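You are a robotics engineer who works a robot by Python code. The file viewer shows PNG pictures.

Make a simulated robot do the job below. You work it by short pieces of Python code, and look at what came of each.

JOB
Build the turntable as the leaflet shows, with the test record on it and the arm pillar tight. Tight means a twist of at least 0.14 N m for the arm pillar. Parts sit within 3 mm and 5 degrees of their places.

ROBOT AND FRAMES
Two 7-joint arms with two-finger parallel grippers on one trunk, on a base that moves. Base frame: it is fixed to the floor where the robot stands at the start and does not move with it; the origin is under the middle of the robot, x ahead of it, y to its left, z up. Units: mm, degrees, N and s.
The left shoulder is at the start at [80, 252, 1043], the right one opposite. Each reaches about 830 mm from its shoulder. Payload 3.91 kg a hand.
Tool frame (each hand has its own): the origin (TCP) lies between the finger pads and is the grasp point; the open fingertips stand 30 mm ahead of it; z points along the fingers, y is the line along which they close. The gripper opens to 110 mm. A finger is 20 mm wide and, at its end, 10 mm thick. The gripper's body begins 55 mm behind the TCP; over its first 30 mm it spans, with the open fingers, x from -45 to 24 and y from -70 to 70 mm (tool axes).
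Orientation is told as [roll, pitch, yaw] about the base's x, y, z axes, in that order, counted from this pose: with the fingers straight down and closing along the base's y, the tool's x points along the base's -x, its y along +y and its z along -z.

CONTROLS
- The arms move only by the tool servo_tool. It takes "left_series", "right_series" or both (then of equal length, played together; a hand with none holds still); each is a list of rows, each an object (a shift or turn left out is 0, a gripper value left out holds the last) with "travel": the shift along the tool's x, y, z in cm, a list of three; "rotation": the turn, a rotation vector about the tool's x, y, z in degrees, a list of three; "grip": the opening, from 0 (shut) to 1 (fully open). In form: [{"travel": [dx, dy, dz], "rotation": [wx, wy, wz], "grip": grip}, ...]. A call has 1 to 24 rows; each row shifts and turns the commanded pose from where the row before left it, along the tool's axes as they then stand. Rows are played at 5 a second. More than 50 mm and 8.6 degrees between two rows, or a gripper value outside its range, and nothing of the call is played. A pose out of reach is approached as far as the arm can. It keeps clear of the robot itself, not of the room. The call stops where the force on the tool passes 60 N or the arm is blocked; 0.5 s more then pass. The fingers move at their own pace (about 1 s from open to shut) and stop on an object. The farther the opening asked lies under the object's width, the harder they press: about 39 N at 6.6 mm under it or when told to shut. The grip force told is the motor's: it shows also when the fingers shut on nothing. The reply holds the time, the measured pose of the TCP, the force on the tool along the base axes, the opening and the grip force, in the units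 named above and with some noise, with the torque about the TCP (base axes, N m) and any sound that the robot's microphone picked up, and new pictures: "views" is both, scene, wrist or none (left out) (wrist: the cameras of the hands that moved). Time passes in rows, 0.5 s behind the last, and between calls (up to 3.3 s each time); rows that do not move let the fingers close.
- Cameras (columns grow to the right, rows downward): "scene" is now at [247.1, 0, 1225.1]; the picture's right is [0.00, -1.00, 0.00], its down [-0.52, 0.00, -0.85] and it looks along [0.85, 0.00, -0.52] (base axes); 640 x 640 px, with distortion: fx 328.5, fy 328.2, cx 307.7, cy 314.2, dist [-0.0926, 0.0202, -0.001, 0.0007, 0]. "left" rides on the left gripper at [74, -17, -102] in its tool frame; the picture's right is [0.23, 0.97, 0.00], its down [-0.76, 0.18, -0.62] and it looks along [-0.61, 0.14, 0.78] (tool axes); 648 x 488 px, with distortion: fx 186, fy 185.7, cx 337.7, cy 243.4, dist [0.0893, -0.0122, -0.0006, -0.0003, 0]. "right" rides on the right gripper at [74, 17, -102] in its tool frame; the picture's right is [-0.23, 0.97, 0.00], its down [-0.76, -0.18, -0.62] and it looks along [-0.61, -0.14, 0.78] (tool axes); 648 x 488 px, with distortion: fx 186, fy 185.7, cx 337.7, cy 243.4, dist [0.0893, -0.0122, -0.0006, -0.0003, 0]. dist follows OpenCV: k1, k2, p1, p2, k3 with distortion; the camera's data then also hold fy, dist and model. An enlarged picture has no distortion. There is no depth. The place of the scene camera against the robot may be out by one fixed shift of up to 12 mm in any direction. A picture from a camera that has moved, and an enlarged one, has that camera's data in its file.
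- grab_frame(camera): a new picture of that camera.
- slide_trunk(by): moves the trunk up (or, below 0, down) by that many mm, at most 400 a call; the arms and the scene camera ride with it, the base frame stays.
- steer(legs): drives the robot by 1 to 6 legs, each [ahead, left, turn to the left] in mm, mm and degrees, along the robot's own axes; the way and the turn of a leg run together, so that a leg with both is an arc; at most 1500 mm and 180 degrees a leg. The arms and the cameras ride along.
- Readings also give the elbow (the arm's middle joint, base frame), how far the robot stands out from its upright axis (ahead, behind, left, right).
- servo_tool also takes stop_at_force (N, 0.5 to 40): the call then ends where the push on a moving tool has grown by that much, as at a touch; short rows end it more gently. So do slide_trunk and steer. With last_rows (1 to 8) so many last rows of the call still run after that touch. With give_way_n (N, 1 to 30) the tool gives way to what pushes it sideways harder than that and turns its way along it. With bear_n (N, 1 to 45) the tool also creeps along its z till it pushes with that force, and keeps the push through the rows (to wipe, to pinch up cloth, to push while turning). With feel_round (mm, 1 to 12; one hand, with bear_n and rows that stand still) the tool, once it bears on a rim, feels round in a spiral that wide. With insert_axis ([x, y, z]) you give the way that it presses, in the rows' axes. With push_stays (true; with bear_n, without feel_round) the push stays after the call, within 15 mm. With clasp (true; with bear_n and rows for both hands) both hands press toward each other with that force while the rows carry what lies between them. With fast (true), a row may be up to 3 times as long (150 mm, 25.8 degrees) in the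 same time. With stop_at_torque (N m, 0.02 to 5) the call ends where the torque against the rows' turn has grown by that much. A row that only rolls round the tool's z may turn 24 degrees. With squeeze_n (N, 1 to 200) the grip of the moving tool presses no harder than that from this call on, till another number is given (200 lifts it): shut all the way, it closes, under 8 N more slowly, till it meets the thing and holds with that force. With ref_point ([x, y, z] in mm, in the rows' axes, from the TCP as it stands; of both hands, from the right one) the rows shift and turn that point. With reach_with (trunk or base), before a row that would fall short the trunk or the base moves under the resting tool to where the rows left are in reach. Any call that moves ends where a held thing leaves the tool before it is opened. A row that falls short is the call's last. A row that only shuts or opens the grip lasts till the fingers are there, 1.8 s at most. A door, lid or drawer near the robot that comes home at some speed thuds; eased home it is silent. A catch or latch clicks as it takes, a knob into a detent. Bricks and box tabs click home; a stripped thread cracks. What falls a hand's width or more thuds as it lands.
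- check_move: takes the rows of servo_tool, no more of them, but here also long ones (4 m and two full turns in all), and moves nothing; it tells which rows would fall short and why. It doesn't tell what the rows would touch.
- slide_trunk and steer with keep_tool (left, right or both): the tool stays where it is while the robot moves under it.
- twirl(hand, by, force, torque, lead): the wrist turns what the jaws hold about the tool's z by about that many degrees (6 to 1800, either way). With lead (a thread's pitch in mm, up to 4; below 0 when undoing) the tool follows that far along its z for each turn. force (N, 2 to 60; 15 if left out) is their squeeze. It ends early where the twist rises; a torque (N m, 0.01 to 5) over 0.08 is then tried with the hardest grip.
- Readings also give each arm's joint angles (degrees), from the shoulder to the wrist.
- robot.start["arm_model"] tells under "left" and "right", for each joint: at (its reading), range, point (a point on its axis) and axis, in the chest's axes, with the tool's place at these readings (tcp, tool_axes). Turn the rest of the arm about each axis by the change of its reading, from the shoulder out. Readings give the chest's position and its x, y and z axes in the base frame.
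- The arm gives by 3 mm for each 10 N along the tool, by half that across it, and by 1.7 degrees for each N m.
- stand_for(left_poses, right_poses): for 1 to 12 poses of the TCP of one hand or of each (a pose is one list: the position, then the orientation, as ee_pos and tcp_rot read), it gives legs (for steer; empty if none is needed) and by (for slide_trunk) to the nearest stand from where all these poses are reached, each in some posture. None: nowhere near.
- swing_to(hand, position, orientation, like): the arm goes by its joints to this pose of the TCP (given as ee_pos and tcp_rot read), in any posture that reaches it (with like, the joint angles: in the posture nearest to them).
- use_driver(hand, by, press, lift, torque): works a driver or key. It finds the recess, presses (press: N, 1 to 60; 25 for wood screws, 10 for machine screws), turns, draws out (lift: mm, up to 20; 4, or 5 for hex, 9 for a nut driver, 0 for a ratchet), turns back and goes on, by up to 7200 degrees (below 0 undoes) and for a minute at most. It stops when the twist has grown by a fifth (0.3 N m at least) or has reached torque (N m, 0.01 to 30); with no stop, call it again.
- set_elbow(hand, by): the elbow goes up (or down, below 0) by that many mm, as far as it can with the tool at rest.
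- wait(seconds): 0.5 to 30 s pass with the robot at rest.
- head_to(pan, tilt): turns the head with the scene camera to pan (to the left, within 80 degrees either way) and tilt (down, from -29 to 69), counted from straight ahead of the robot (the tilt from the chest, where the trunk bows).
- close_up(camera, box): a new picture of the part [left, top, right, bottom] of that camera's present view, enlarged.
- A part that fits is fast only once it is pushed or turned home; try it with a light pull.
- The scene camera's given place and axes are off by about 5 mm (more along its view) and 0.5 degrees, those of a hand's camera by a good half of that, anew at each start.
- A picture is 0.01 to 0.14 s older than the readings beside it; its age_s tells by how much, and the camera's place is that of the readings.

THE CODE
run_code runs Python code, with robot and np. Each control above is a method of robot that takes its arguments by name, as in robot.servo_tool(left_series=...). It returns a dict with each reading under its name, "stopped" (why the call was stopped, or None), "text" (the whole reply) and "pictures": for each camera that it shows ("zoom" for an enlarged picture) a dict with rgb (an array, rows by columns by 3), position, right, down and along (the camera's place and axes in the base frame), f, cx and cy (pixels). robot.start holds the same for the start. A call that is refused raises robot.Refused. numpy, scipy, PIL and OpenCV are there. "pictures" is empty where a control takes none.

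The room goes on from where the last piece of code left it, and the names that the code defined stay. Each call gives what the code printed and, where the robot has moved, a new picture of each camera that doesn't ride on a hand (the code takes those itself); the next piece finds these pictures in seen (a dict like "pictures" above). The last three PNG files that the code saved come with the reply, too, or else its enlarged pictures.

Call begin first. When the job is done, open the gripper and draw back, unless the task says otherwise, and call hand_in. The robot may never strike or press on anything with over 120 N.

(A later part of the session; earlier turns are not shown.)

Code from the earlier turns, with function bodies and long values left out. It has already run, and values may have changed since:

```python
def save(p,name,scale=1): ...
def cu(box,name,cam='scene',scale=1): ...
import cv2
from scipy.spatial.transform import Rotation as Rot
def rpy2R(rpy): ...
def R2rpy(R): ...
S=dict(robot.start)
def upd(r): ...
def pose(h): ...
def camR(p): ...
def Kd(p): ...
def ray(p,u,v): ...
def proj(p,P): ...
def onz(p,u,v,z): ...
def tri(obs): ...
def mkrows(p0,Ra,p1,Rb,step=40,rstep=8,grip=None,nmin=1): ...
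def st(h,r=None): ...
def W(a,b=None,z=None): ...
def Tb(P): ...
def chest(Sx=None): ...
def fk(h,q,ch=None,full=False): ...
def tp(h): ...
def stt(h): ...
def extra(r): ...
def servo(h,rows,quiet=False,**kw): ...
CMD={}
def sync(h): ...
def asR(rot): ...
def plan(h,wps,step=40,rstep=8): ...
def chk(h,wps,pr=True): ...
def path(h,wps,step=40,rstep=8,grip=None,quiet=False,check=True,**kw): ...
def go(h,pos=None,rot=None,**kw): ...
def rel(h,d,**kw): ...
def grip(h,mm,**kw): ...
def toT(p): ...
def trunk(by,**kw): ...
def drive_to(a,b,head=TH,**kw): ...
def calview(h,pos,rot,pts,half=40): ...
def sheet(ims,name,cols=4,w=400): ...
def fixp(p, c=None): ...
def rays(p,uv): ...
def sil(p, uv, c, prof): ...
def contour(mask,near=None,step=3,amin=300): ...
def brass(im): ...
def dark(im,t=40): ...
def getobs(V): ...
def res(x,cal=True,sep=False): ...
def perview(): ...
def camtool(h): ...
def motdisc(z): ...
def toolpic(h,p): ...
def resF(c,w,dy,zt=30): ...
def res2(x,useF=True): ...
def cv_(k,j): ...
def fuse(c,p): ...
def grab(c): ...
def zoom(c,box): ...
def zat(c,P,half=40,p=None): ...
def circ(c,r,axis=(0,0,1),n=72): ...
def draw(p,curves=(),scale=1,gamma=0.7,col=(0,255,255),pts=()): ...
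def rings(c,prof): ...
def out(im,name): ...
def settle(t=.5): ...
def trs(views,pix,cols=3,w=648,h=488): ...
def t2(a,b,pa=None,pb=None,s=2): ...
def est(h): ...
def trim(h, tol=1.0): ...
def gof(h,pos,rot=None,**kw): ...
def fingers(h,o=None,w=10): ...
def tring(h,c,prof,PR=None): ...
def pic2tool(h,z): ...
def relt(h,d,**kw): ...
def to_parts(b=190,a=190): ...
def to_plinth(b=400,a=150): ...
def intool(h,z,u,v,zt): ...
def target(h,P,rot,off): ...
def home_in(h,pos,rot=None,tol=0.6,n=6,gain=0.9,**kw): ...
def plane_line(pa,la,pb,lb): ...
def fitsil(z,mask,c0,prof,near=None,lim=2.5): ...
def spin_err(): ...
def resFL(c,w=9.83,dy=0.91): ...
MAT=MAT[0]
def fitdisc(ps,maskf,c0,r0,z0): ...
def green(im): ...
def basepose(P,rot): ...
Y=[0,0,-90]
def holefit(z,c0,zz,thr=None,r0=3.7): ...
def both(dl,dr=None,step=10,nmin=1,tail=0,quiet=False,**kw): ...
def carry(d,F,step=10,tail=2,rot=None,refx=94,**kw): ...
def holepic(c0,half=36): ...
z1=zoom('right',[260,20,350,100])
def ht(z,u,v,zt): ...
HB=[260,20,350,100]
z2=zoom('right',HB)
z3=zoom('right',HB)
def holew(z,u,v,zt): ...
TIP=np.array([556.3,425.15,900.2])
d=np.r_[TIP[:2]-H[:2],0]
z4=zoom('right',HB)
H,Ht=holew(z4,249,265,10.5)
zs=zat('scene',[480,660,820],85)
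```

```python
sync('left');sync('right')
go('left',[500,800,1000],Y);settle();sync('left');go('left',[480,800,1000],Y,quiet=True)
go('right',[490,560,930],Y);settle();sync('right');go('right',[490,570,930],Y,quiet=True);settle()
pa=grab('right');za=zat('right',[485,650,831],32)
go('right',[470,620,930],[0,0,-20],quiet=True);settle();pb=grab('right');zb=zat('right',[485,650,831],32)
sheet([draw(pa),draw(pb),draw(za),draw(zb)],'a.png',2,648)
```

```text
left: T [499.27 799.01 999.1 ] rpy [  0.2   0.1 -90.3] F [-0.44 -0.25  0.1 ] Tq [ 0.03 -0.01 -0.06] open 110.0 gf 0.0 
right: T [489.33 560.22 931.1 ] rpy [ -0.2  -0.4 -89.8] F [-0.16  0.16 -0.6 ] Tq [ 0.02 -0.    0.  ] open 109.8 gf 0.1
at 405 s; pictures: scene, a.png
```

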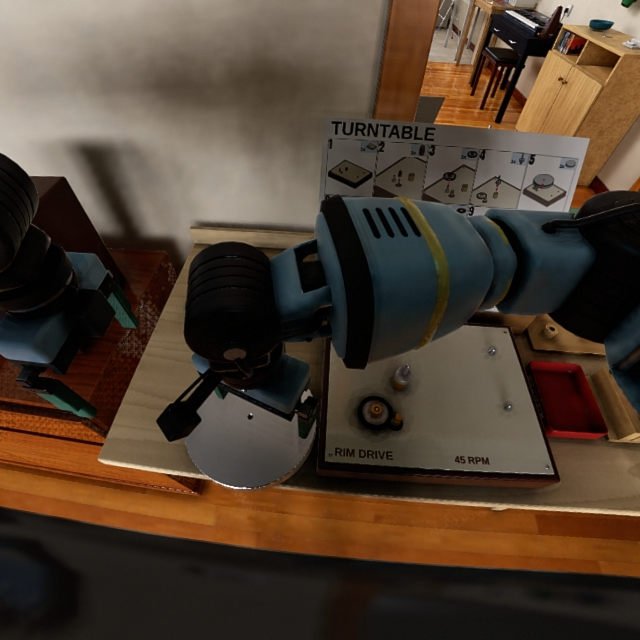

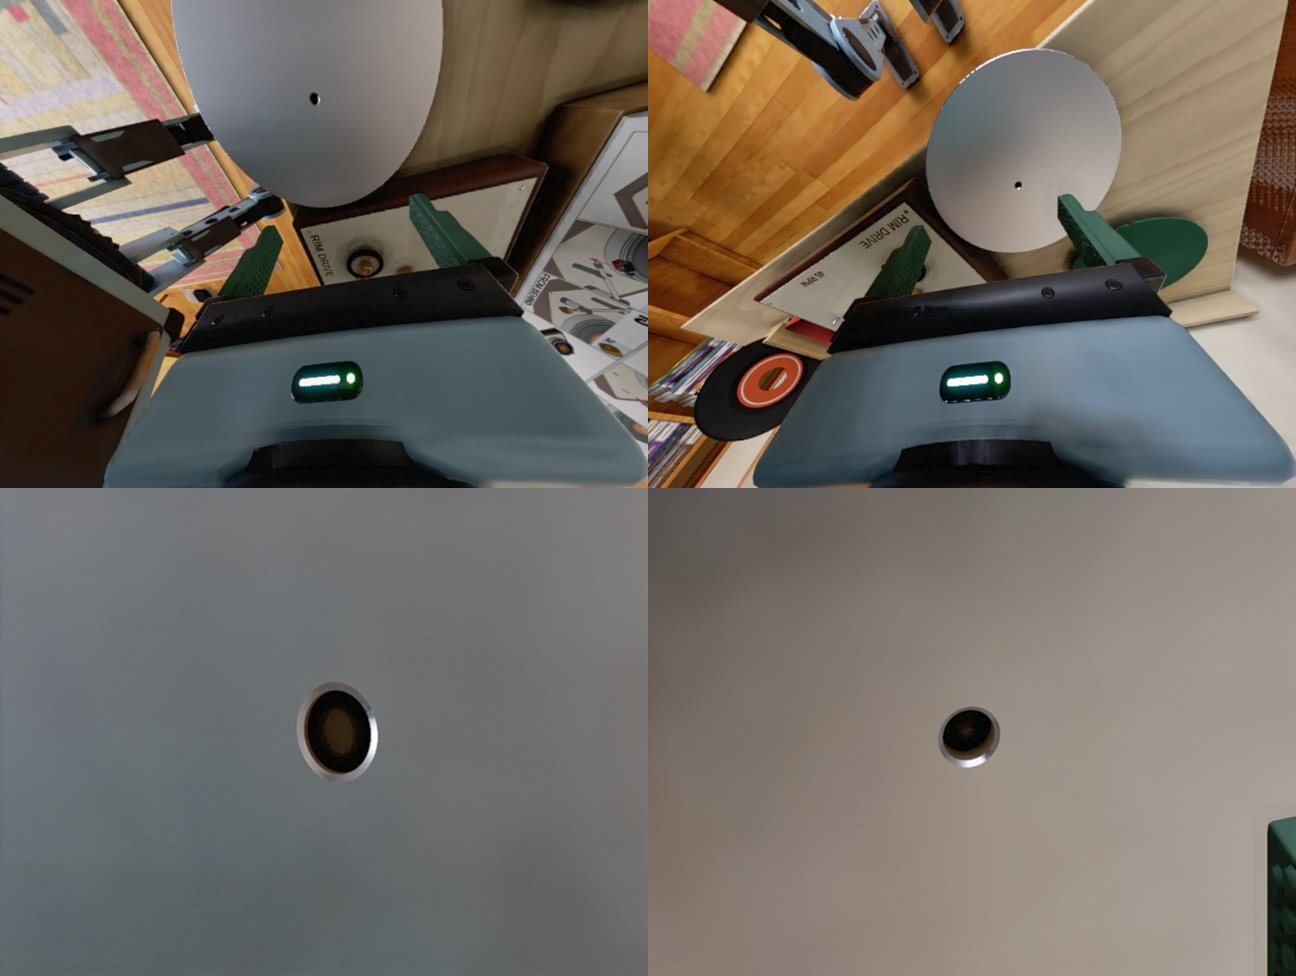

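```python
P2=trs([za,zb],[(337,732),(969,737)]);print(P2);P2=P2[0]
print('wood NL',onz(pa,294,221,838),onz(pb,868-648,229,838),'wood FL',onz(pa,549,165,838),'plate FL',onz(pa,537,177,840),'plate NL',onz(pa,300,228,840),onz(pb,908-648,202,840))
go('right',[450,540,900],[0,0,-90],quiet=True);settle()
z=zat('right',[440,555,835],70)
out(draw(z,[circ(P2,100),np.array([[420,400,838],[420,548,838],[700,548,838]])],1.5),'a.png');zE=z
```

```text
(array([485.86, 649.06, 830.78]), array([0.14, 0.14]))
wood NL [426.71 545.28 838.  ] [432.32 468.51 838.  ] wood FL [686.6  545.66 838.  ] plate FL [679.35 536.89 840.  ] plate NL [430.98 535.13 840.  ] [432.48 538.09 840.  ]
at 407 s; pictures: scene, a.png
```

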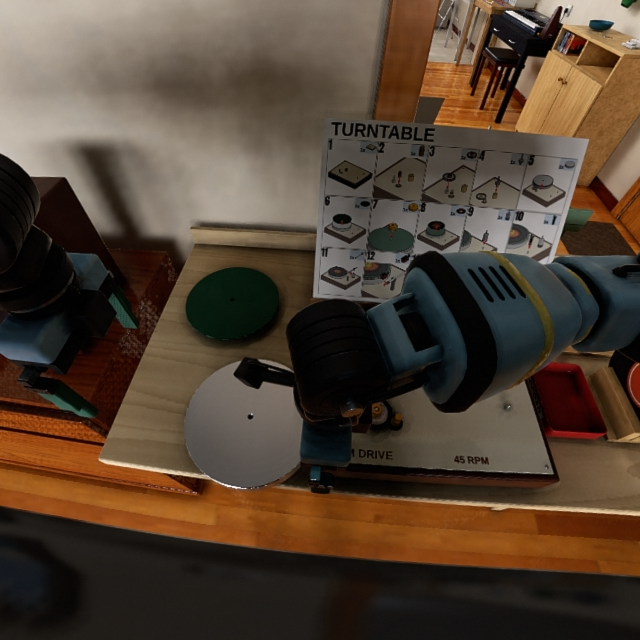

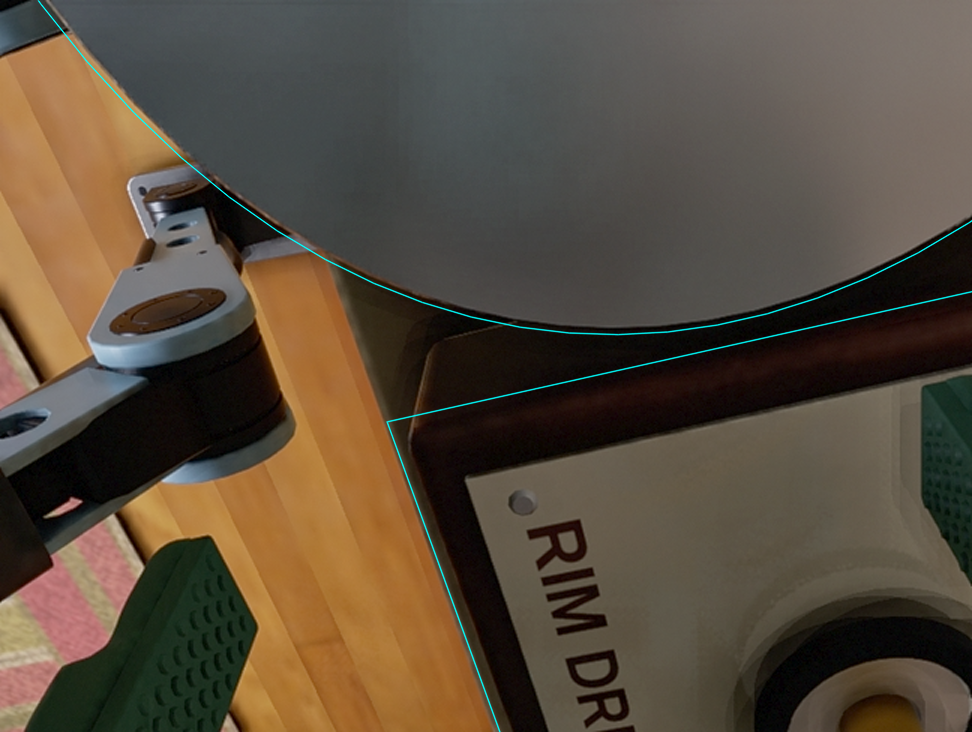

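```python
u=np.array([0.669,0.743,0]); st0=P2-u*115
go('right',[st0[0],st0[1],890],[0,0,-132],grip=0,squeeze_n=15);settle()
home_in('right',[st0[0],st0[1],890],[0,0,-132],tol=1.5,n=2)
r=rel('right',[0,0,-40],step=8,stop_at_force=4,check=False);settle();print(est('right')[0])
r=rel('right',u*25,step=1.5,stop_at_force=9,check=False);settle();stt('right')
rel('right',-u*4,check=False);rel('right',[0,0,60],check=False);settle()
za=zat('right',P2+u*20,32);out(draw(za,[circ(P2+u*20,4.6)]),'a.png')
```

```text
right: T [409.41 562.69 890.1 ] rpy [  -0.3    0.2 -132.3] F [-0.32 -0.   -0.1 ] Tq [-0.01 -0.03  0.01] open 79.0 gf 0.1 
home_in 1 err [ 0.44  1.3  -0.65] [  -0.1    -0.13 -131.81]
right: T [407.96 562.62 849.2 ] rpy [  -0.1    0.1 -131.8] F [-0.41 -0.35 -0.5 ] Tq [ 0.01  0.   -0.01] open 0.1 gf 6.0 
[408.83 563.38 849.07]
right: T [426.72 582.19 850.7 ] rpy [  -0.1    0.  -131.8] F [-1.36 -2.56 -0.2 ] Tq [-0.03  0.04 -0.03] open 0.1 gf 5.9 
right: T [426.91 582.25 850.7 ] rpy [  -0.1    0.  -131.8] F [-2.21 -2.22 -0.1 ] Tq [-0.06  0.02  0.04] open 0.1 gf 6.1 
right: T [423.18 580.79 850.2 ] rpy [  -0.1    0.2 -131.9] F [-0.66 -0.85  0.6 ] Tq [ 0.03  0.   -0.01] open 0.1 gf 6.1 
right: T [423.06 579.9  909.7 ] rpy [  -0.1    0.1 -131.8] F [0.32 0.32 0.6 ] Tq [ 0.01 -0.04  0.  ] open 0.1 gf 6.8
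at 421 s; pictures: scene, a.png
```

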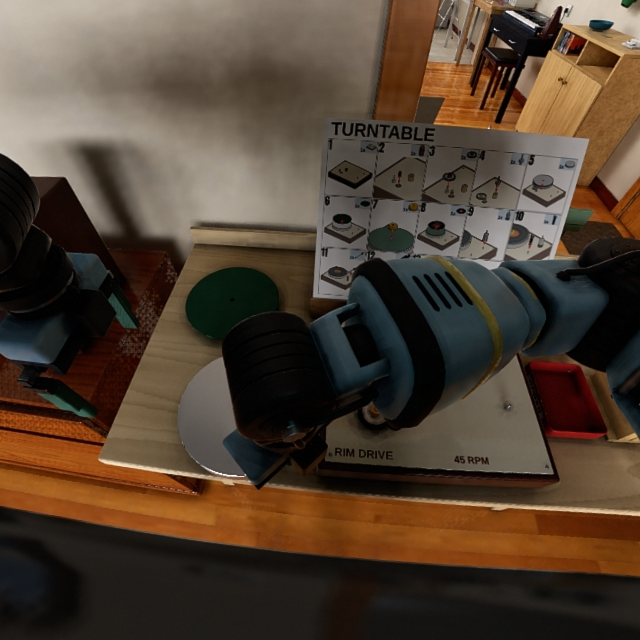

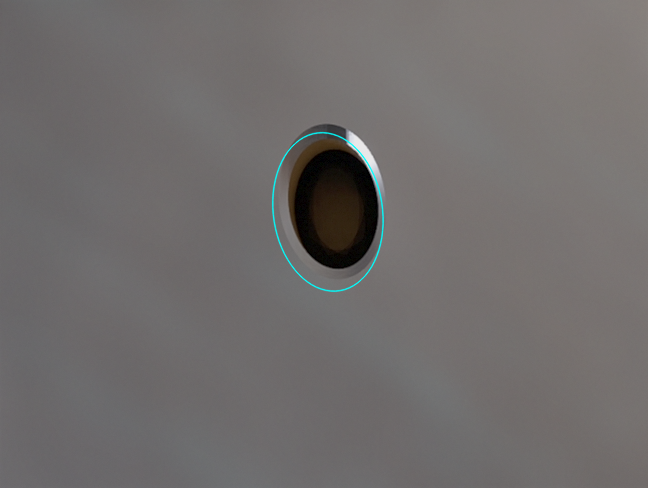

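```python
P2=onz(za,332,201,830.8);print(P2)
go('right',[480,470,930],Y,grip=1,squeeze_n=200,quiet=True)
go('left',[500,680,960],Y,quiet=True)
drive_to(115,655)
r=upd(robot.head_to(pan=0,tilt=55))
RR=[0,1.8,-90];RL=[0,-1.8,-90]
go('left',[P2[0],P2[1]+101,900],RL);go('right',[P2[0],P2[1]-101,900],RR);settle()
home_in('left',[P2[0],P2[1]+101,900],RL,tol=1.5,n=2);home_in('right',[P2[0],P2[1]-101,900],RR,tol=1.5,n=2)
print(S['left_joint angles'],Tb(S['left_elbow']),S['right_joint angles'],Tb(S['right_elbow']))
za=zat('right',P2,32);out(draw(za,[circ(P2,4.6)]),'a.png')
```

```text
[500.07 663.96 830.8 ]
robot at [112.53 653.58   0.  ] -18.7 None stands out [442.0, 283.0, 510.0, 440.0]
left: T [499.15 764.38 900.3 ] rpy [  0.1  -1.6 -90.1] F [ 0.35 -0.41 -0.2 ] Tq [ 0.01  0.03 -0.01] open 110.0 gf 0.0 
right: T [500.01 562.   898.9 ] rpy [ -0.2   1.8 -89.6] F [ 0.35  0.22 -0.3 ] Tq [ 0.   -0.01  0.01] open 110.1 gf 0.1 
home_in 0 err [-0.63  0.14  0.44] [  0.08  -1.86 -90.03]
home_in 1 err [-1.25  0.65  0.25] [ -0.19   1.7  -90.27]
[109.5, 35.7, -97.0, 122.7, 80.9, -82.1, -2.4] [ 459.3  1075.41 1127.2 ] [106.8, 31.6, -94.1, 120.6, -100.0, 84.7, -0.2] [ 469.16  248.93 1114.5 ]
at 430 s; pictures: scene, a.png
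```

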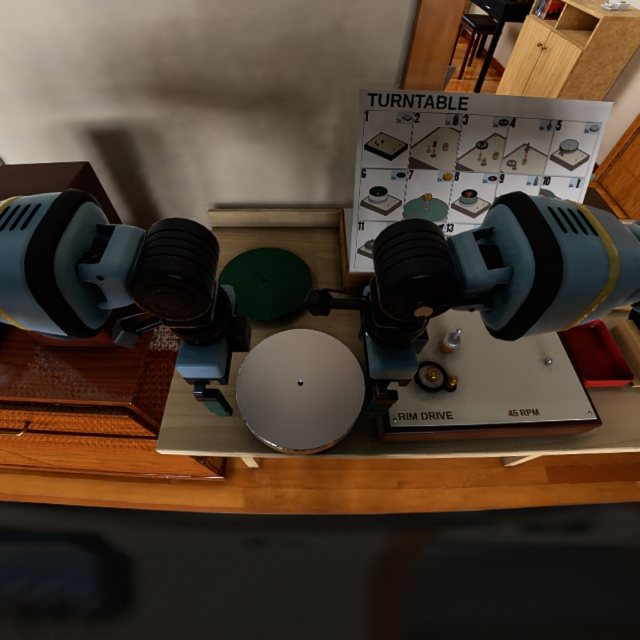

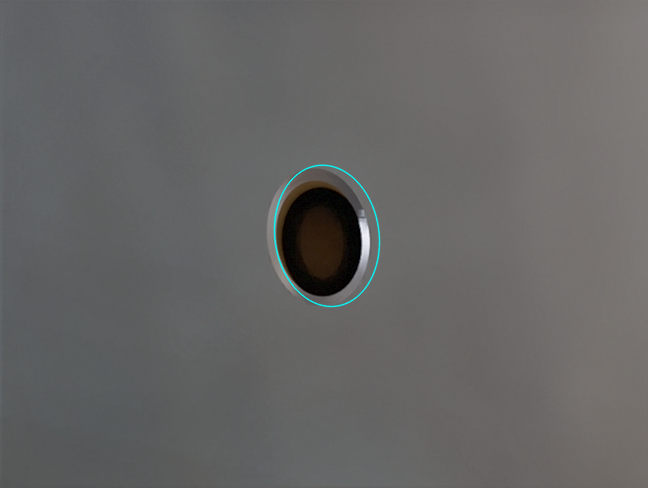

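```python
P2=onz(za,320,237,830.8)
for h,sg,RX in(('left',1,RL),('right',-1,RR)):
    go(h,[P2[0],P2[1]+sg*100,837],RX,step=10,stop_at_force=5,quiet=True);settle();home_in(h,[P2[0],P2[1]+sg*99,837],RX,tol=1,n=3,stop_at_force=5)
print(Tb(S['left_elbow']))
both([0,-3.5,0],[0,3.5,0],step=1,tail=2)
RC={'left':rpy2R(RL),'right':rpy2R(RR)}
def carry(d,F,step=3,tail=2,refx=94,lead=0,**kw):
    d=np.array(d,float); n=int(max(1,np.ceil(np.linalg.norm(d)/step)))
    ser={h+'_series':[{}]*lead+[{'travel':(RC[h].T@d/n/10).tolist()}]*n+[{}]*tail for h in RC}
    r=upd(robot.servo_tool(**ser,bear_n=F,clasp=True,ref_point=[refx,0,10],**kw));extra(r)
    stt('left');stt('right'); return r
carry([0,0,0],12,tail=5)
carry([0,0,0],30,tail=6)
z0=zoom('right',HB)
carry([0,0,8],30,step=2,tail=3)
z1=zoom('right',HB)
sheet([draw(z0),draw(z1)],'a.png',2,500)
```

```text
home_in 1 err [0.2  0.4  0.32] [  0.15  -1.74 -89.95]
home_in 1 err [ 0.62 -0.03 -0.49] [ -0.12   1.67 -90.27]
[ 454.53 1068.23 1094.5 ]
left: T [500.86 761.48 836.5 ] rpy [  0.1  -1.7 -90.1] F [ 0.06  0.76 -0.5 ] Tq [-0.03 -0.02  0.  ] open 110.0 gf 0.0 
right: T [497.79 567.69 837.6 ] rpy [ -0.1   1.7 -90.2] F [0.85 0.92 0.5 ] Tq [-0.01 -0.01 -0.02] open 110.1 gf 0.0 
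left: T [501.25 756.86 836.7 ] rpy [  0.   -0.9 -90.2] F [-0.14 11.76  3.  ] Tq [ 0.39 -0.01 -0.2 ] open 110.0 gf 0.1 
right: T [500.42 570.25 838.  ] rpy [  0.    0.7 -90.3] F [  0.81 -12.81   1.8 ] Tq [-0.37 -0.07  0.04] open 110.1 gf 0.0 
left: T [501.41 756.39 836.8 ] rpy [  0.    0.1 -90.2] F [-1.46 28.3   4.7 ] Tq [ 0.51  0.05 -0.25] open 110.0 gf 0.2 
right: T [500.54 570.82 838.2 ] rpy [  0.   -0.2 -90.2] F [  0.   -30.26   4.  ] Tq [-0.53  0.01  0.16] open 110.1 gf 0.3 
left: T [500.2  757.14 841.7 ] rpy [ -0.5   0.3 -90. ] F [-0.79 30.1  -3.3 ] Tq [ 0.52 -0.04 -0.41] open 110.0 gf 0.6 
right: T [500.13 572.06 841.6 ] rpy [ -0.2  -0.4 -90.2] F [  1.24 -29.85  -3.8 ] Tq [-0.58  0.04  0.23] open 110.1 gf 0.3
at 445 s; pictures: scene, a.png
```

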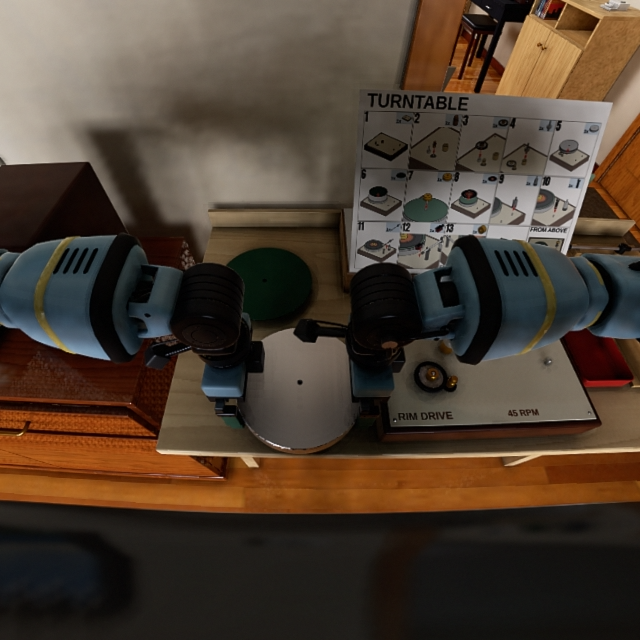

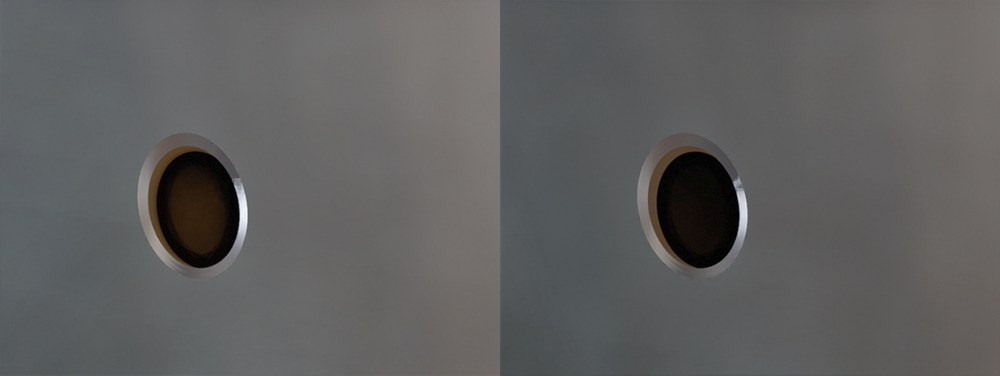

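```python
carry([0,0,2],30,step=2,tail=1)
carry([-6,8,0],30,step=1.0,tail=2)
z2=zoom('right',HB)
def walk(d):
    hd=S['robot x, y, heading'][2]
    v=Rot.from_euler('z',-hd,degrees=True).as_matrix()@W([d[0],d[1],0])
    r=upd(robot.steer(legs=[[v[0],v[1],0]]));extra(r)
    x,y,hd=S['robot x, y, heading'];print('robot at',Tb([x,y,0]),hd,r['stopped']);stt('left');stt('right');return r
walk([-25,20])
z3=zoom('right',HB)
sheet([draw(z1),draw(z2),draw(z3)],'a.png',3,500)
```

```text
left: T [500.61 757.81 844.4 ] rpy [ -0.5   0.3 -90. ] F [-0.57 30.71 -3.  ] Tq [ 0.49 -0.02 -0.46] open 110.0 gf 0.0 
right: T [498.83 572.46 843.7 ] rpy [ -0.2  -0.5 -90.2] F [  0.22 -30.61  -2.9 ] Tq [-0.57  0.04  0.24] open 110.1 gf 0.1 
left: T [493.9  764.31 842.5 ] rpy [ -0.5   0.3 -90. ] F [-0.16 30.74 -3.6 ] Tq [ 0.52 -0.04 -0.4 ] open 110.0 gf 0.5 
right: T [494.62 580.02 842.6 ] rpy [ -0.2  -0.5 -90.2] F [  0.6 -30.8  -2.9] Tq [-0.54  0.06  0.25] open 110.2 gf 0.0 
robot at [ 86.89 674.74   0.  ] -18.7 None
left: T [468.42 784.68 843.3 ] rpy [ -0.5   0.3 -89.9] F [-0.92 31.75 -3.7 ] Tq [ 0.52 -0.06 -0.41] open 110.0 gf 0.4 
right: T [468.66 599.59 843.8 ] rpy [ -0.2  -0.5 -90.1] F [  0.6 -30.8  -3.4] Tq [-0.59  0.03  0.27] open 110.1 gf 0.3
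at 450 s; pictures: scene, a.png
```

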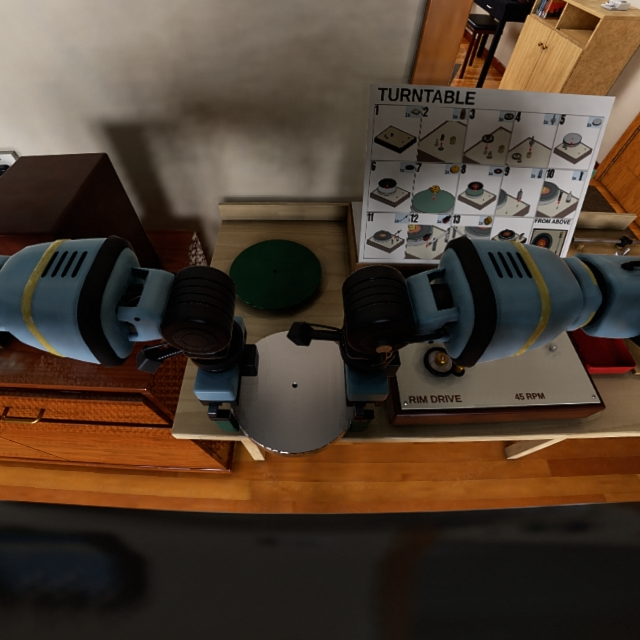

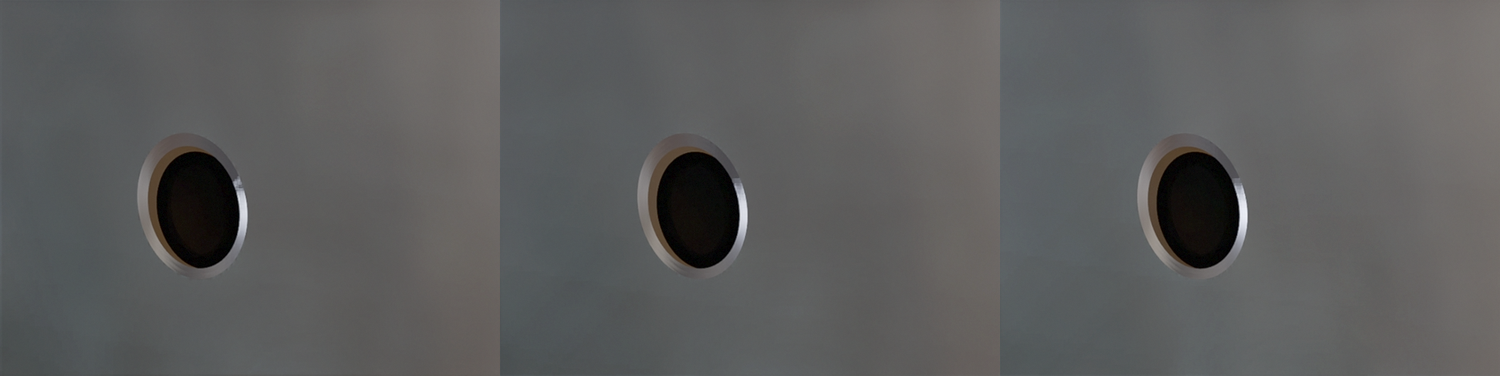

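```python
def holeuv(z):
    g=cv2.GaussianBlur(z['rgb'],(0,0),1.0).astype(np.float32).mean(2)
    gx=cv2.Sobel(g,cv2.CV_32F,1,0);gy=cv2.Sobel(g,cv2.CV_32F,0,1);m=np.hypot(gx,gy)
    mk=cv2.morphologyEx((m>9).astype(np.uint8),cv2.MORPH_CLOSE,np.ones((15,15)))
    c=contour(mk,step=1); h=cv2.convexHull(c.astype(np.float32))[:,0]; return (h.max(0)+h.min(0))/2
uv0=holeuv(z3);print(uv0)
def held():
    uv=holeuv(zoom('right',HB)); print('hole uv',uv); assert np.linalg.norm(uv-uv0)<15 and abs(Tb(S['left_ft_force'])[1])>20
carry([0,0,53],30,step=3,tail=1);held()
carry([0,0,53],30,step=3,tail=2);held()
for i in range(4):
    z=zoom('right',HB);H,Ht=holew(z,249,266,6.5)
    d=(TIP[:2]-H[:2])/(4-i); print(H,d)
    walk(d);held()
z4=zoom('right',HB);H,Ht=holew(z4,249,266,6.5);print(H,Ht)
out(draw(z4,[circ(TIP,3.5),circ([TIP[0],TIP[1],H[2]],4.6)],1.5),'a.png')
```

```text
[249. 267.]
left: T [467.82 783.64 896.9 ] rpy [ -0.5   0.3 -90. ] F [-0.82 28.93 -3.4 ] Tq [ 0.56 -0.07 -0.39] open 110.1 gf 0.5 
right: T [469.11 600.16 896.6 ] rpy [ -0.4  -0.4 -90.2] F [  1.01 -30.14  -3.4 ] Tq [-0.6   0.08  0.22] open 110.2 gf 0.4 
hole uv [249.5 267.5]
left: T [468.64 784.65 948.2 ] rpy [ -0.5   0.2 -90. ] F [-0.67 30.36 -3.3 ] Tq [ 0.57 -0.09 -0.36] open 110.1 gf 0.4 
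right: T [468.45 598.04 949.8 ] rpy [ -0.4  -0.4 -90.3] F [  0.73 -29.91  -2.8 ] Tq [-0.63  0.08  0.16] open 110.2 gf 0.7 
hole uv [249.5 267. ]
[469.28 691.23 942.21] [ 21.75 -66.52]
robot at [108.03 603.36   0.  ] -18.5 None
left: T [490.26 717.22 948.1 ] rpy [ -0.4   0.2 -90.2] F [-0.7  29.82 -3.  ] Tq [ 0.6  -0.07 -0.4 ] open 110.1 gf 0.5 
right: T [490.72 532.1  948.3 ] rpy [ -0.4  -0.3 -90.3] F [  1.84 -29.44  -4.  ] Tq [-0.63  0.08  0.11] open 110.2 gf 0.6 
hole uv [250. 267.]
[491.77 625.16 941.35] [ 21.51 -66.67]
robot at [131.6  538.91   0.  ] -18.6 None
left: T [512.03 650.27 948.  ] rpy [ -0.4   0.1 -90.2] F [-0.48 29.16 -3.1 ] Tq [ 0.56 -0.02 -0.4 ] open 110.1 gf 0.3 
right: T [511.7  464.99 949.1 ] rpy [ -0.4  -0.3 -90.4] F [  0.79 -29.47  -3.8 ] Tq [-0.62  0.03  0.16] open 110.2 gf 0.5 
hole uv [250.  266.5]
[511.9  558.3  942.14] [ 22.2  -66.57]
robot at [156.82 475.53   0.  ] -18.6 None
left: T [534.14 584.17 948.  ] rpy [ -0.4   0.1 -90.2] F [-1.42 29.47 -3.1 ] Tq [ 0.57 -0.08 -0.4 ] open 110.1 gf 0.5 
right: T [533.31 397.57 948.4 ] rpy [ -0.3  -0.2 -90.4] F [  1.55 -28.9   -3.2 ] Tq [-0.58  0.06  0.13] open 110.2 gf 0.6 
hole uv [250.  267.5]
[534.47 490.56 941.69] [ 21.83 -65.41]
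robot at [172.89 406.99   0.  ] -18.5 None
left: T [557.43 518.36 947.9 ] rpy [ -0.4   0.1 -90.2] F [-1.27 29.63 -3.4 ] Tq [ 0.54 -0.05 -0.4 ] open 110.1 gf 0.7 
right: T [555.64 334.28 949.9 ] rpy [ -0.3  -0.2 -90.4] F [  0.51 -28.93  -2.4 ] Tq [-0.6   0.07  0.17] open 110.2 gf 0.3 
hole uv [250.  266.5]
[556.21 426.93 942.06] [92.94 -0.18  6.5 ]
at 470 s; pictures: scene, a.png
```

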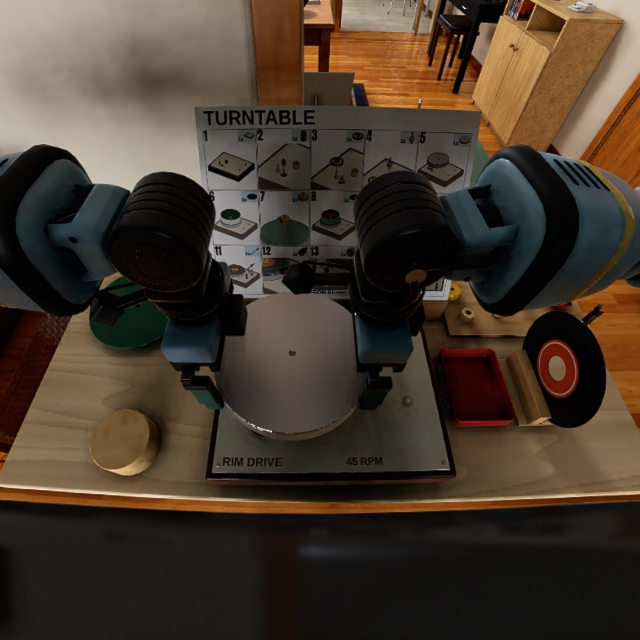

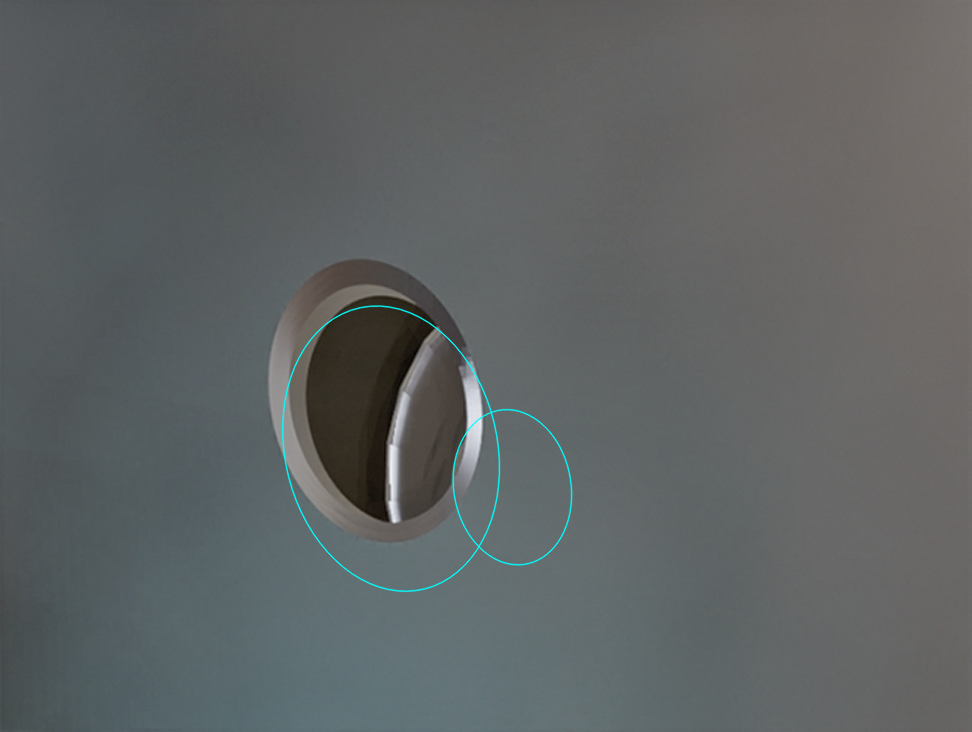

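```python
carry([0,-1.8,0],30,step=1,tail=1)
carry([0,0,-33],30,step=2,tail=3)
z4=zoom('right',HB);H,Ht=holew(z4,250,266.5,6.5);print(H,Ht)
out(draw(z4,[circ(TIP,3.5),circ(TIP,2),circ([TIP[0],TIP[1],H[2]],4.6)],2),'a.png')
```

```text
left: T [556.42 516.97 950.3 ] rpy [ -0.3   0.2 -90.1] F [-1.93 29.41 -3.1 ] Tq [ 0.53 -0.08 -0.37] open 110.1 gf 0.6 
right: T [556.72 331.06 949.4 ] rpy [ -0.3  -0.3 -90.3] F [  0.86 -29.98  -4.1 ] Tq [-0.64  0.07  0.15] open 110.2 gf 0.4 
left: T [557.46 517.32 915.8 ] rpy [ -0.3   0.1 -90.2] F [-0.92 30.48 -2.7 ] Tq [ 0.54 -0.07 -0.42] open 110.1 gf 0.3 
right: T [556.79 331.19 918.  ] rpy [ -0.3  -0.4 -90.4] F [  1.71 -30.01  -2.5 ] Tq [-0.6   0.06  0.19] open 110.2 gf 0.4 
[557.32 423.75 910.61] [92.91 -0.13  6.5 ]
at 475 s; pictures: scene, a.png
```

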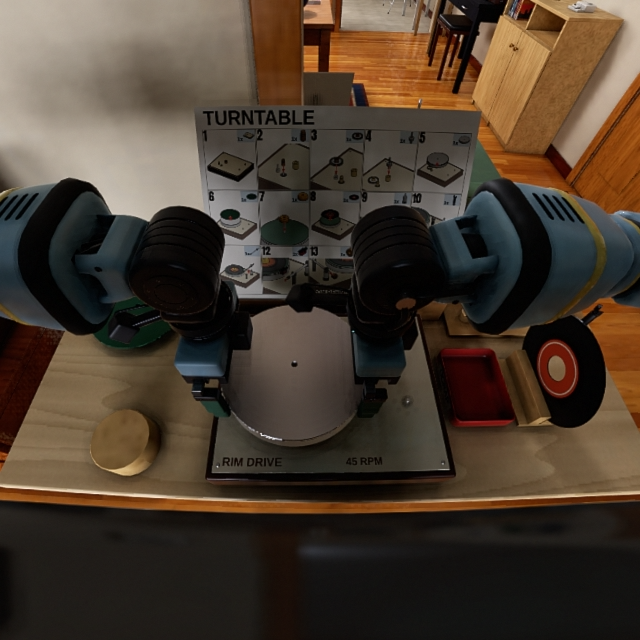

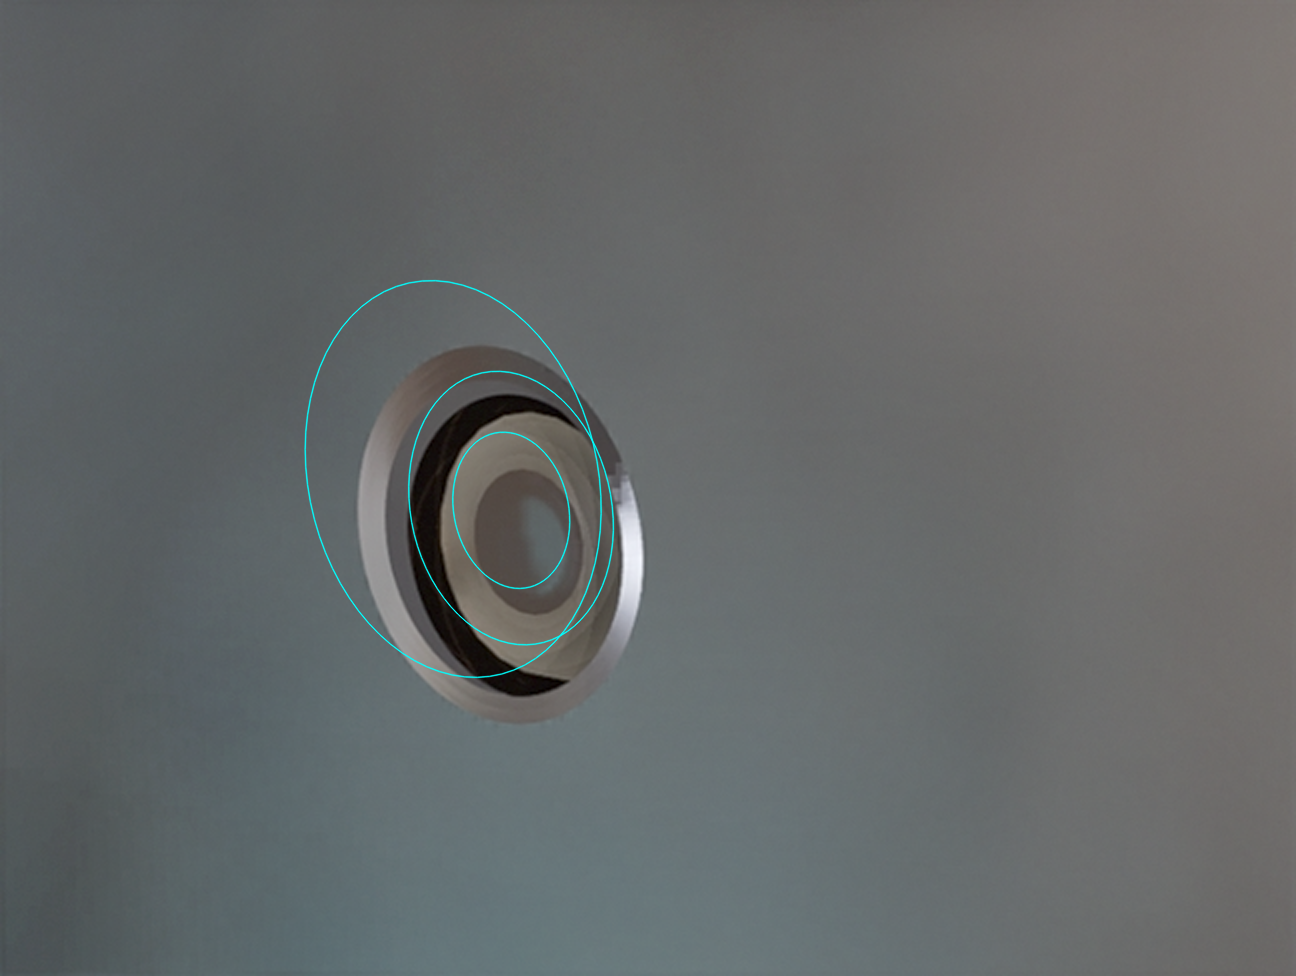

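```python
T2=onz(z4,528/2,541/2,900.2);print(T2,T2[:2]-H[:2])
carry([*(T2[:2]-H[:2]),-4],30,step=1,tail=2)
z5=zoom('right',HB);H,Ht=holew(z5,250,266.5,6.5);print(H)
carry([0,0,-7],30,step=1,tail=2)
z6=zoom('right',HB);H,Ht=holew(z6,250,266.5,6.5);print(H)
sheet([draw(z5),draw(z6)],'a.png',2,648)
```

```text
[556.61 424.27 900.2 ] [-0.72  0.52]
left: T [555.82 517.19 912.7 ] rpy [ -0.4   0.3 -90.1] F [-0.29 28.9  -3.7 ] Tq [ 0.57 -0.09 -0.33] open 110.1 gf 0.1 
right: T [557.01 332.42 913.5 ] rpy [ -0.3  -0.4 -90.3] F [  1.2  -28.81  -2.7 ] Tq [-0.59  0.08  0.2 ] open 110.2 gf 0.4 
[556.52 425.17 906.03]
left: T [555.91 516.59 903.7 ] rpy [ -0.5   0.1 -90.3] F [-1.9  30.26 -2.9 ] Tq [ 0.59 -0.01 -0.45] open 110.1 gf 0.1 
right: T [555.68 332.92 906.  ] rpy [ -0.3  -0.4 -90.4] F [  1.36 -29.6   -3.1 ] Tq [-0.62  0.06  0.18] open 110.2 gf 0.5 
[556.23 426.05 898.81]
at 479 s; pictures: scene, a.png
```

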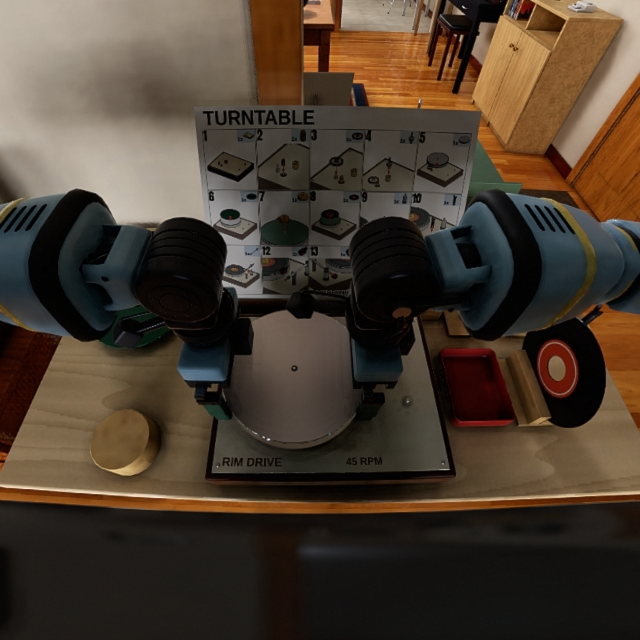

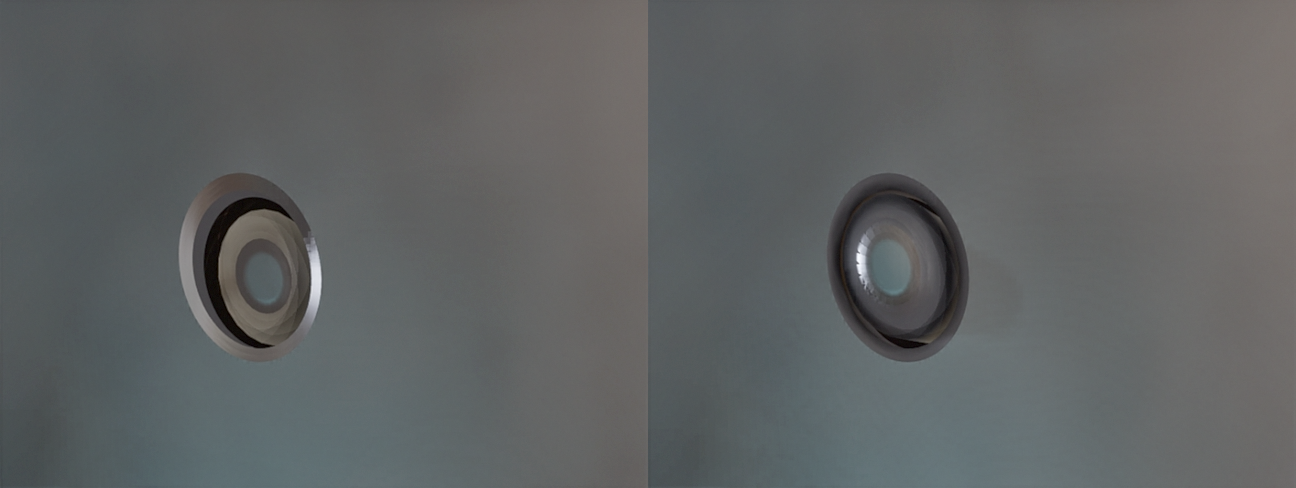

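```python
for dz in(-10,-5,-4,-3,-2,-2,-2):
    carry([0,0,dz],30,step=1,tail=3)
    fz=S['left_ft_force'][2]+S['right_ft_force'][2]
    z6=zoom('right',HB);H,Ht=holew(z6,250,266.5,6.5);print('top',H,'fz',fz)
    if fz>-1.5: break
out(draw(z6),'a.png')
```

```text
left: T [556.51 517.32 895.2 ] rpy [ -0.4   0.2 -90.1] F [-1.33 30.45 -3.1 ] Tq [ 0.55 -0.04 -0.39] open 110.1 gf 0.2 
right: T [555.99 332.29 895.9 ] rpy [ -0.3  -0.5 -90.4] F [  2.22 -29.63  -3.3 ] Tq [-0.59  0.07  0.19] open 110.2 gf 0.3 
top [556.51 424.95 888.33] fz -6.4
left: T [556.48 517.41 890.1 ] rpy [ -0.4   0.2 -90.1] F [-1.65 29.82 -2.8 ] Tq [ 0.6  -0.04 -0.41] open 110.1 gf 0.3 
right: T [555.87 331.72 890.7 ] rpy [ -0.3  -0.5 -90.4] F [  0.76 -30.01  -3.2 ] Tq [-0.56  0.04  0.21] open 110.2 gf 0.6 
top [556.17 424.46 883.36] fz -6.0
left: T [556.01 517.57 885.6 ] rpy [ -0.4   0.2 -90.1] F [-1.39 30.01 -3.3 ] Tq [ 0.54 -0.06 -0.4 ] open 110.1 gf 0.4 
right: T [555.74 331.78 887.4 ] rpy [ -0.3  -0.5 -90.4] F [  0.82 -30.2   -3.1 ] Tq [-0.59  0.08  0.2 ] open 110.2 gf 0.0 
top [556.58 425.07 879.22] fz -6.4
left: T [556.67 517.16 883.6 ] rpy [ -0.4   0.1 -90.1] F [-1.68 30.86 -0.6 ] Tq [ 0.48 -0.06 -0.39] open 110.1 gf 0.4 
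right: T [555.65 331.12 884.7 ] rpy [ -0.3  -0.6 -90.4] F [ -0.28 -30.99  -2.4 ] Tq [-0.67  0.06  0.2 ] open 110.2 gf 0.3 
top [556.24 424.92 877.39] fz -3.0
left: T [556.57 517.13 883.7 ] rpy [ -0.3   0.1 -90.1] F [-0.6 30.8  2.4] Tq [ 0.55 -0.07 -0.41] open 110.1 gf 0.1 
right: T [555.77 331.06 884.4 ] rpy [ -0.2  -0.5 -90.4] F [  0.76 -29.38   0.9 ] Tq [-0.6   0.04  0.21] open 110.2 gf 0.2 
top [556.48 424.35 877.2 ] fz 3.3
at 488 s; pictures: scene, a.png
```

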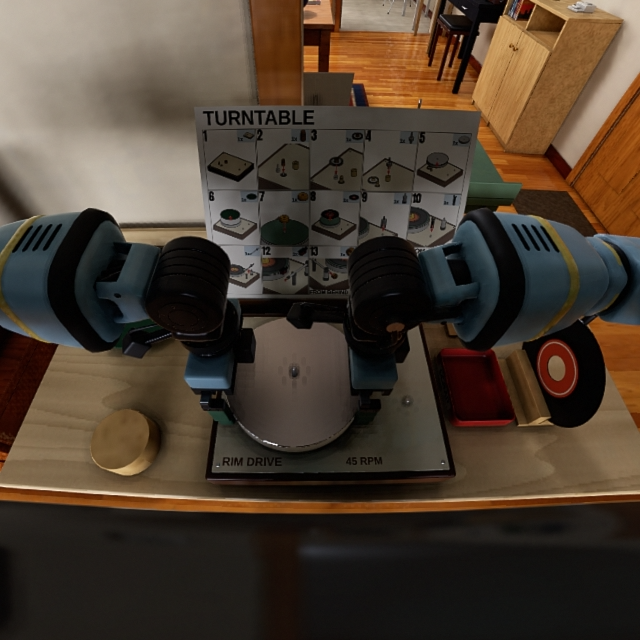

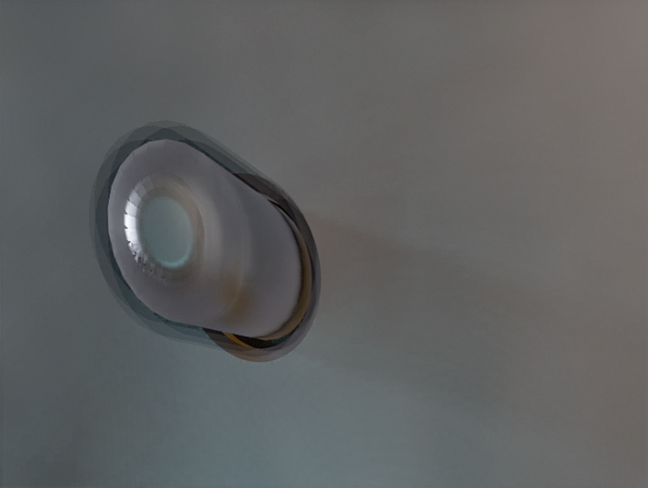

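```python
carry([0,0,0.5],15,tail=4);carry([0,0,0],3,tail=6)
for h in RC: CMD[h]=(tp(h)[0],RC[h])
both([0,9,0],[0,-9,0],step=1.5,tail=1)
both([0,0,70],step=10,tail=1)
sync('left');sync('right')
go('right',[500,400,960],[0,-20,-30]);settle()
p=grab('right');zs=zat('scene',[556,425,870],95)
out(draw(p,[circ([556.3,425.15,877],100)],1.5),'a.png')
```

```text
left: T [556.57 517.44 883.6 ] rpy [ -0.2  -0.5 -90.1] F [-0.02 16.44  0.  ] Tq [ 0.4  -0.09 -0.26] open 110.0 gf 0.2 
right: T [555.68 330.71 884.4 ] rpy [ -0.1   0.3 -90.2] F [  0.18 -15.34  -0.6 ] Tq [-0.47  0.02  0.1 ] open 110.1 gf 0.5 
left: T [556.29 517.98 882.7 ] rpy [ -0.3  -1.5 -90.1] F [-0.35  2.62 -1.4 ] Tq [ 0.1  -0.03 -0.16] open 110.0 gf 0.1 
right: T [555.14 331.37 884.8 ] rpy [ -0.1   1.4 -90.5] F [ 1.3  -2.31 -0.7 ] Tq [-0.12  0.01 -0.06] open 110.1 gf 0.0 
left: T [555.84 524.37 883.4 ] rpy [ -0.1  -1.8 -89.9] F [-0.03 -0.54  0.2 ] Tq [-0.03  0.01 -0.01] open 110.0 gf 0.1 
right: T [554.33 323.72 883.9 ] rpy [ -0.1   1.7 -90.3] F [ 0.44 -0.06  0.  ] Tq [0.   0.   0.03] open 110.1 gf 0.1 
left: T [556.03 524.75 955.3 ] rpy [ -0.1  -1.8 -89.9] F [ 0.06  0.44 -0.9 ] Tq [-0.    0.01  0.02] open 110.0 gf 0.1 
right: T [553.95 322.01 955.8 ] rpy [ -0.1   1.7 -90.2] F [ 0.95  0.32 -0.2 ] Tq [-0.02 -0.01  0.01] open 110.1 gf 0.1 
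right: T [499.66 400.12 957.8 ] rpy [  0.4 -20.1 -30.2] F [-0.13  0.38 -0.2 ] Tq [-0.02 -0.02  0.02] open 110.1 gf 0.1
at 496 s; pictures: scene, a.png
```

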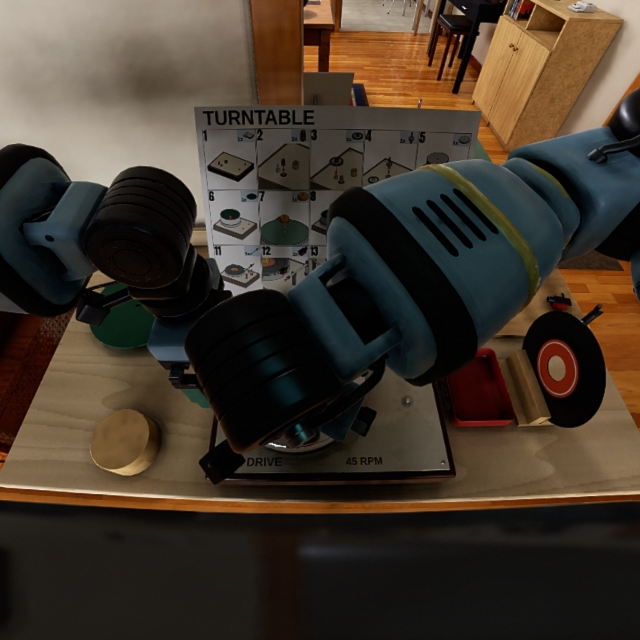

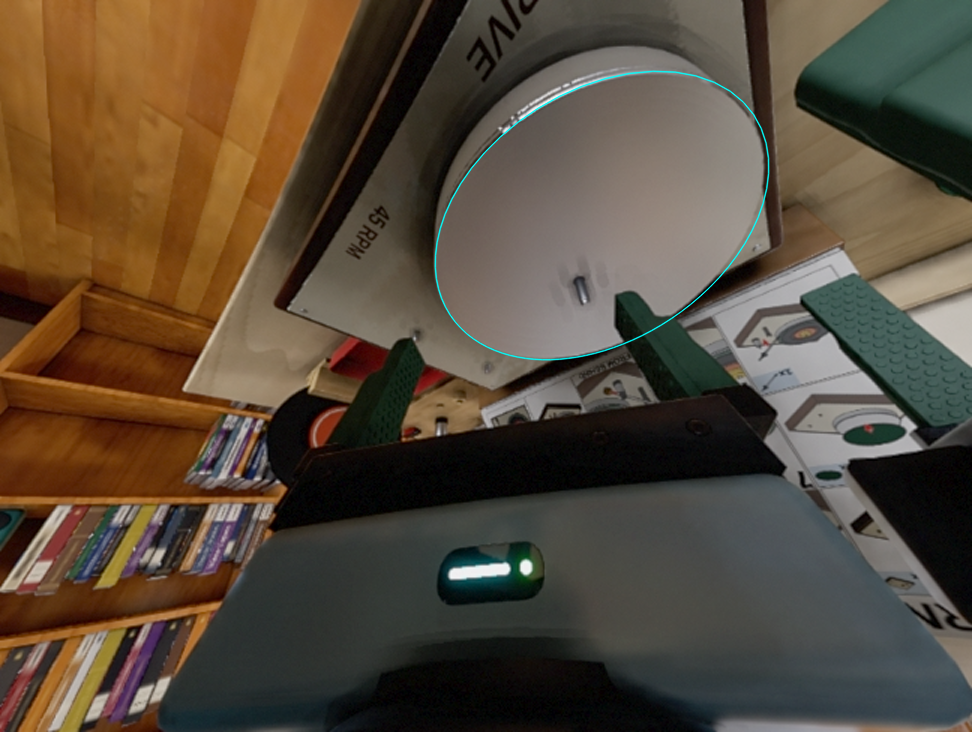

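```python
go('right',[540,330,980],Y,quiet=True)
go('left',[560,560,980],Y,quiet=True)
drive_to(200,615)
r=upd(robot.head_to(pan=12,tilt=45))
chk('left',[([734,835,900],Y),([734,835,825],Y)]);chk('right',[([734,645,900],Y),([734,645,825],Y)])
go('left',[620,850,980],Y)
V=[]
for pos,rot in [([690,700,890],[0,0,0]),([734,670,890],[0,0,-90])]:
    go('right',pos,rot);settle();p=grab('right');V.append([zat('right',MAT,32,p),p])
print(Tb(S['left_elbow']),Tb(S['right_elbow']))
sheet([draw(v[0],[circ(MAT,4.5)]) for v in V]+[draw(v[1],[circ(MAT,95)]) for v in V],'a.png',2,648)
```

```text
robot at [204.13 612.73   0.  ] -18.8 None stands out [454.0, 282.0, 520.0, 443.0]
every row is in reach
every row is in reach
left: T [620.01 850.69 981.7 ] rpy [ -0.2  -0.1 -90.2] F [ 0.13 -0.38  0.  ] Tq [ 0.03 -0.02  0.01] open 110.0 gf 0.1 
right: T [690.29 698.95 890.  ] rpy [-0.3  0.3  0.2] F [ 0.16  0.16 -0.7 ] Tq [-0.01 -0.01  0.03] open 110.1 gf 0.0 
right: T [733.08 670.03 890.2 ] rpy [ -0.1   0.  -89.8] F [-0.7  -0.44  0.  ] Tq [-0.02  0.    0.02] open 110.1 gf 0.1 
[ 476.07 1121.73 1158.7 ] [ 588.33  399.53 1113.3 ]
at 511 s; pictures: scene, a.png
```

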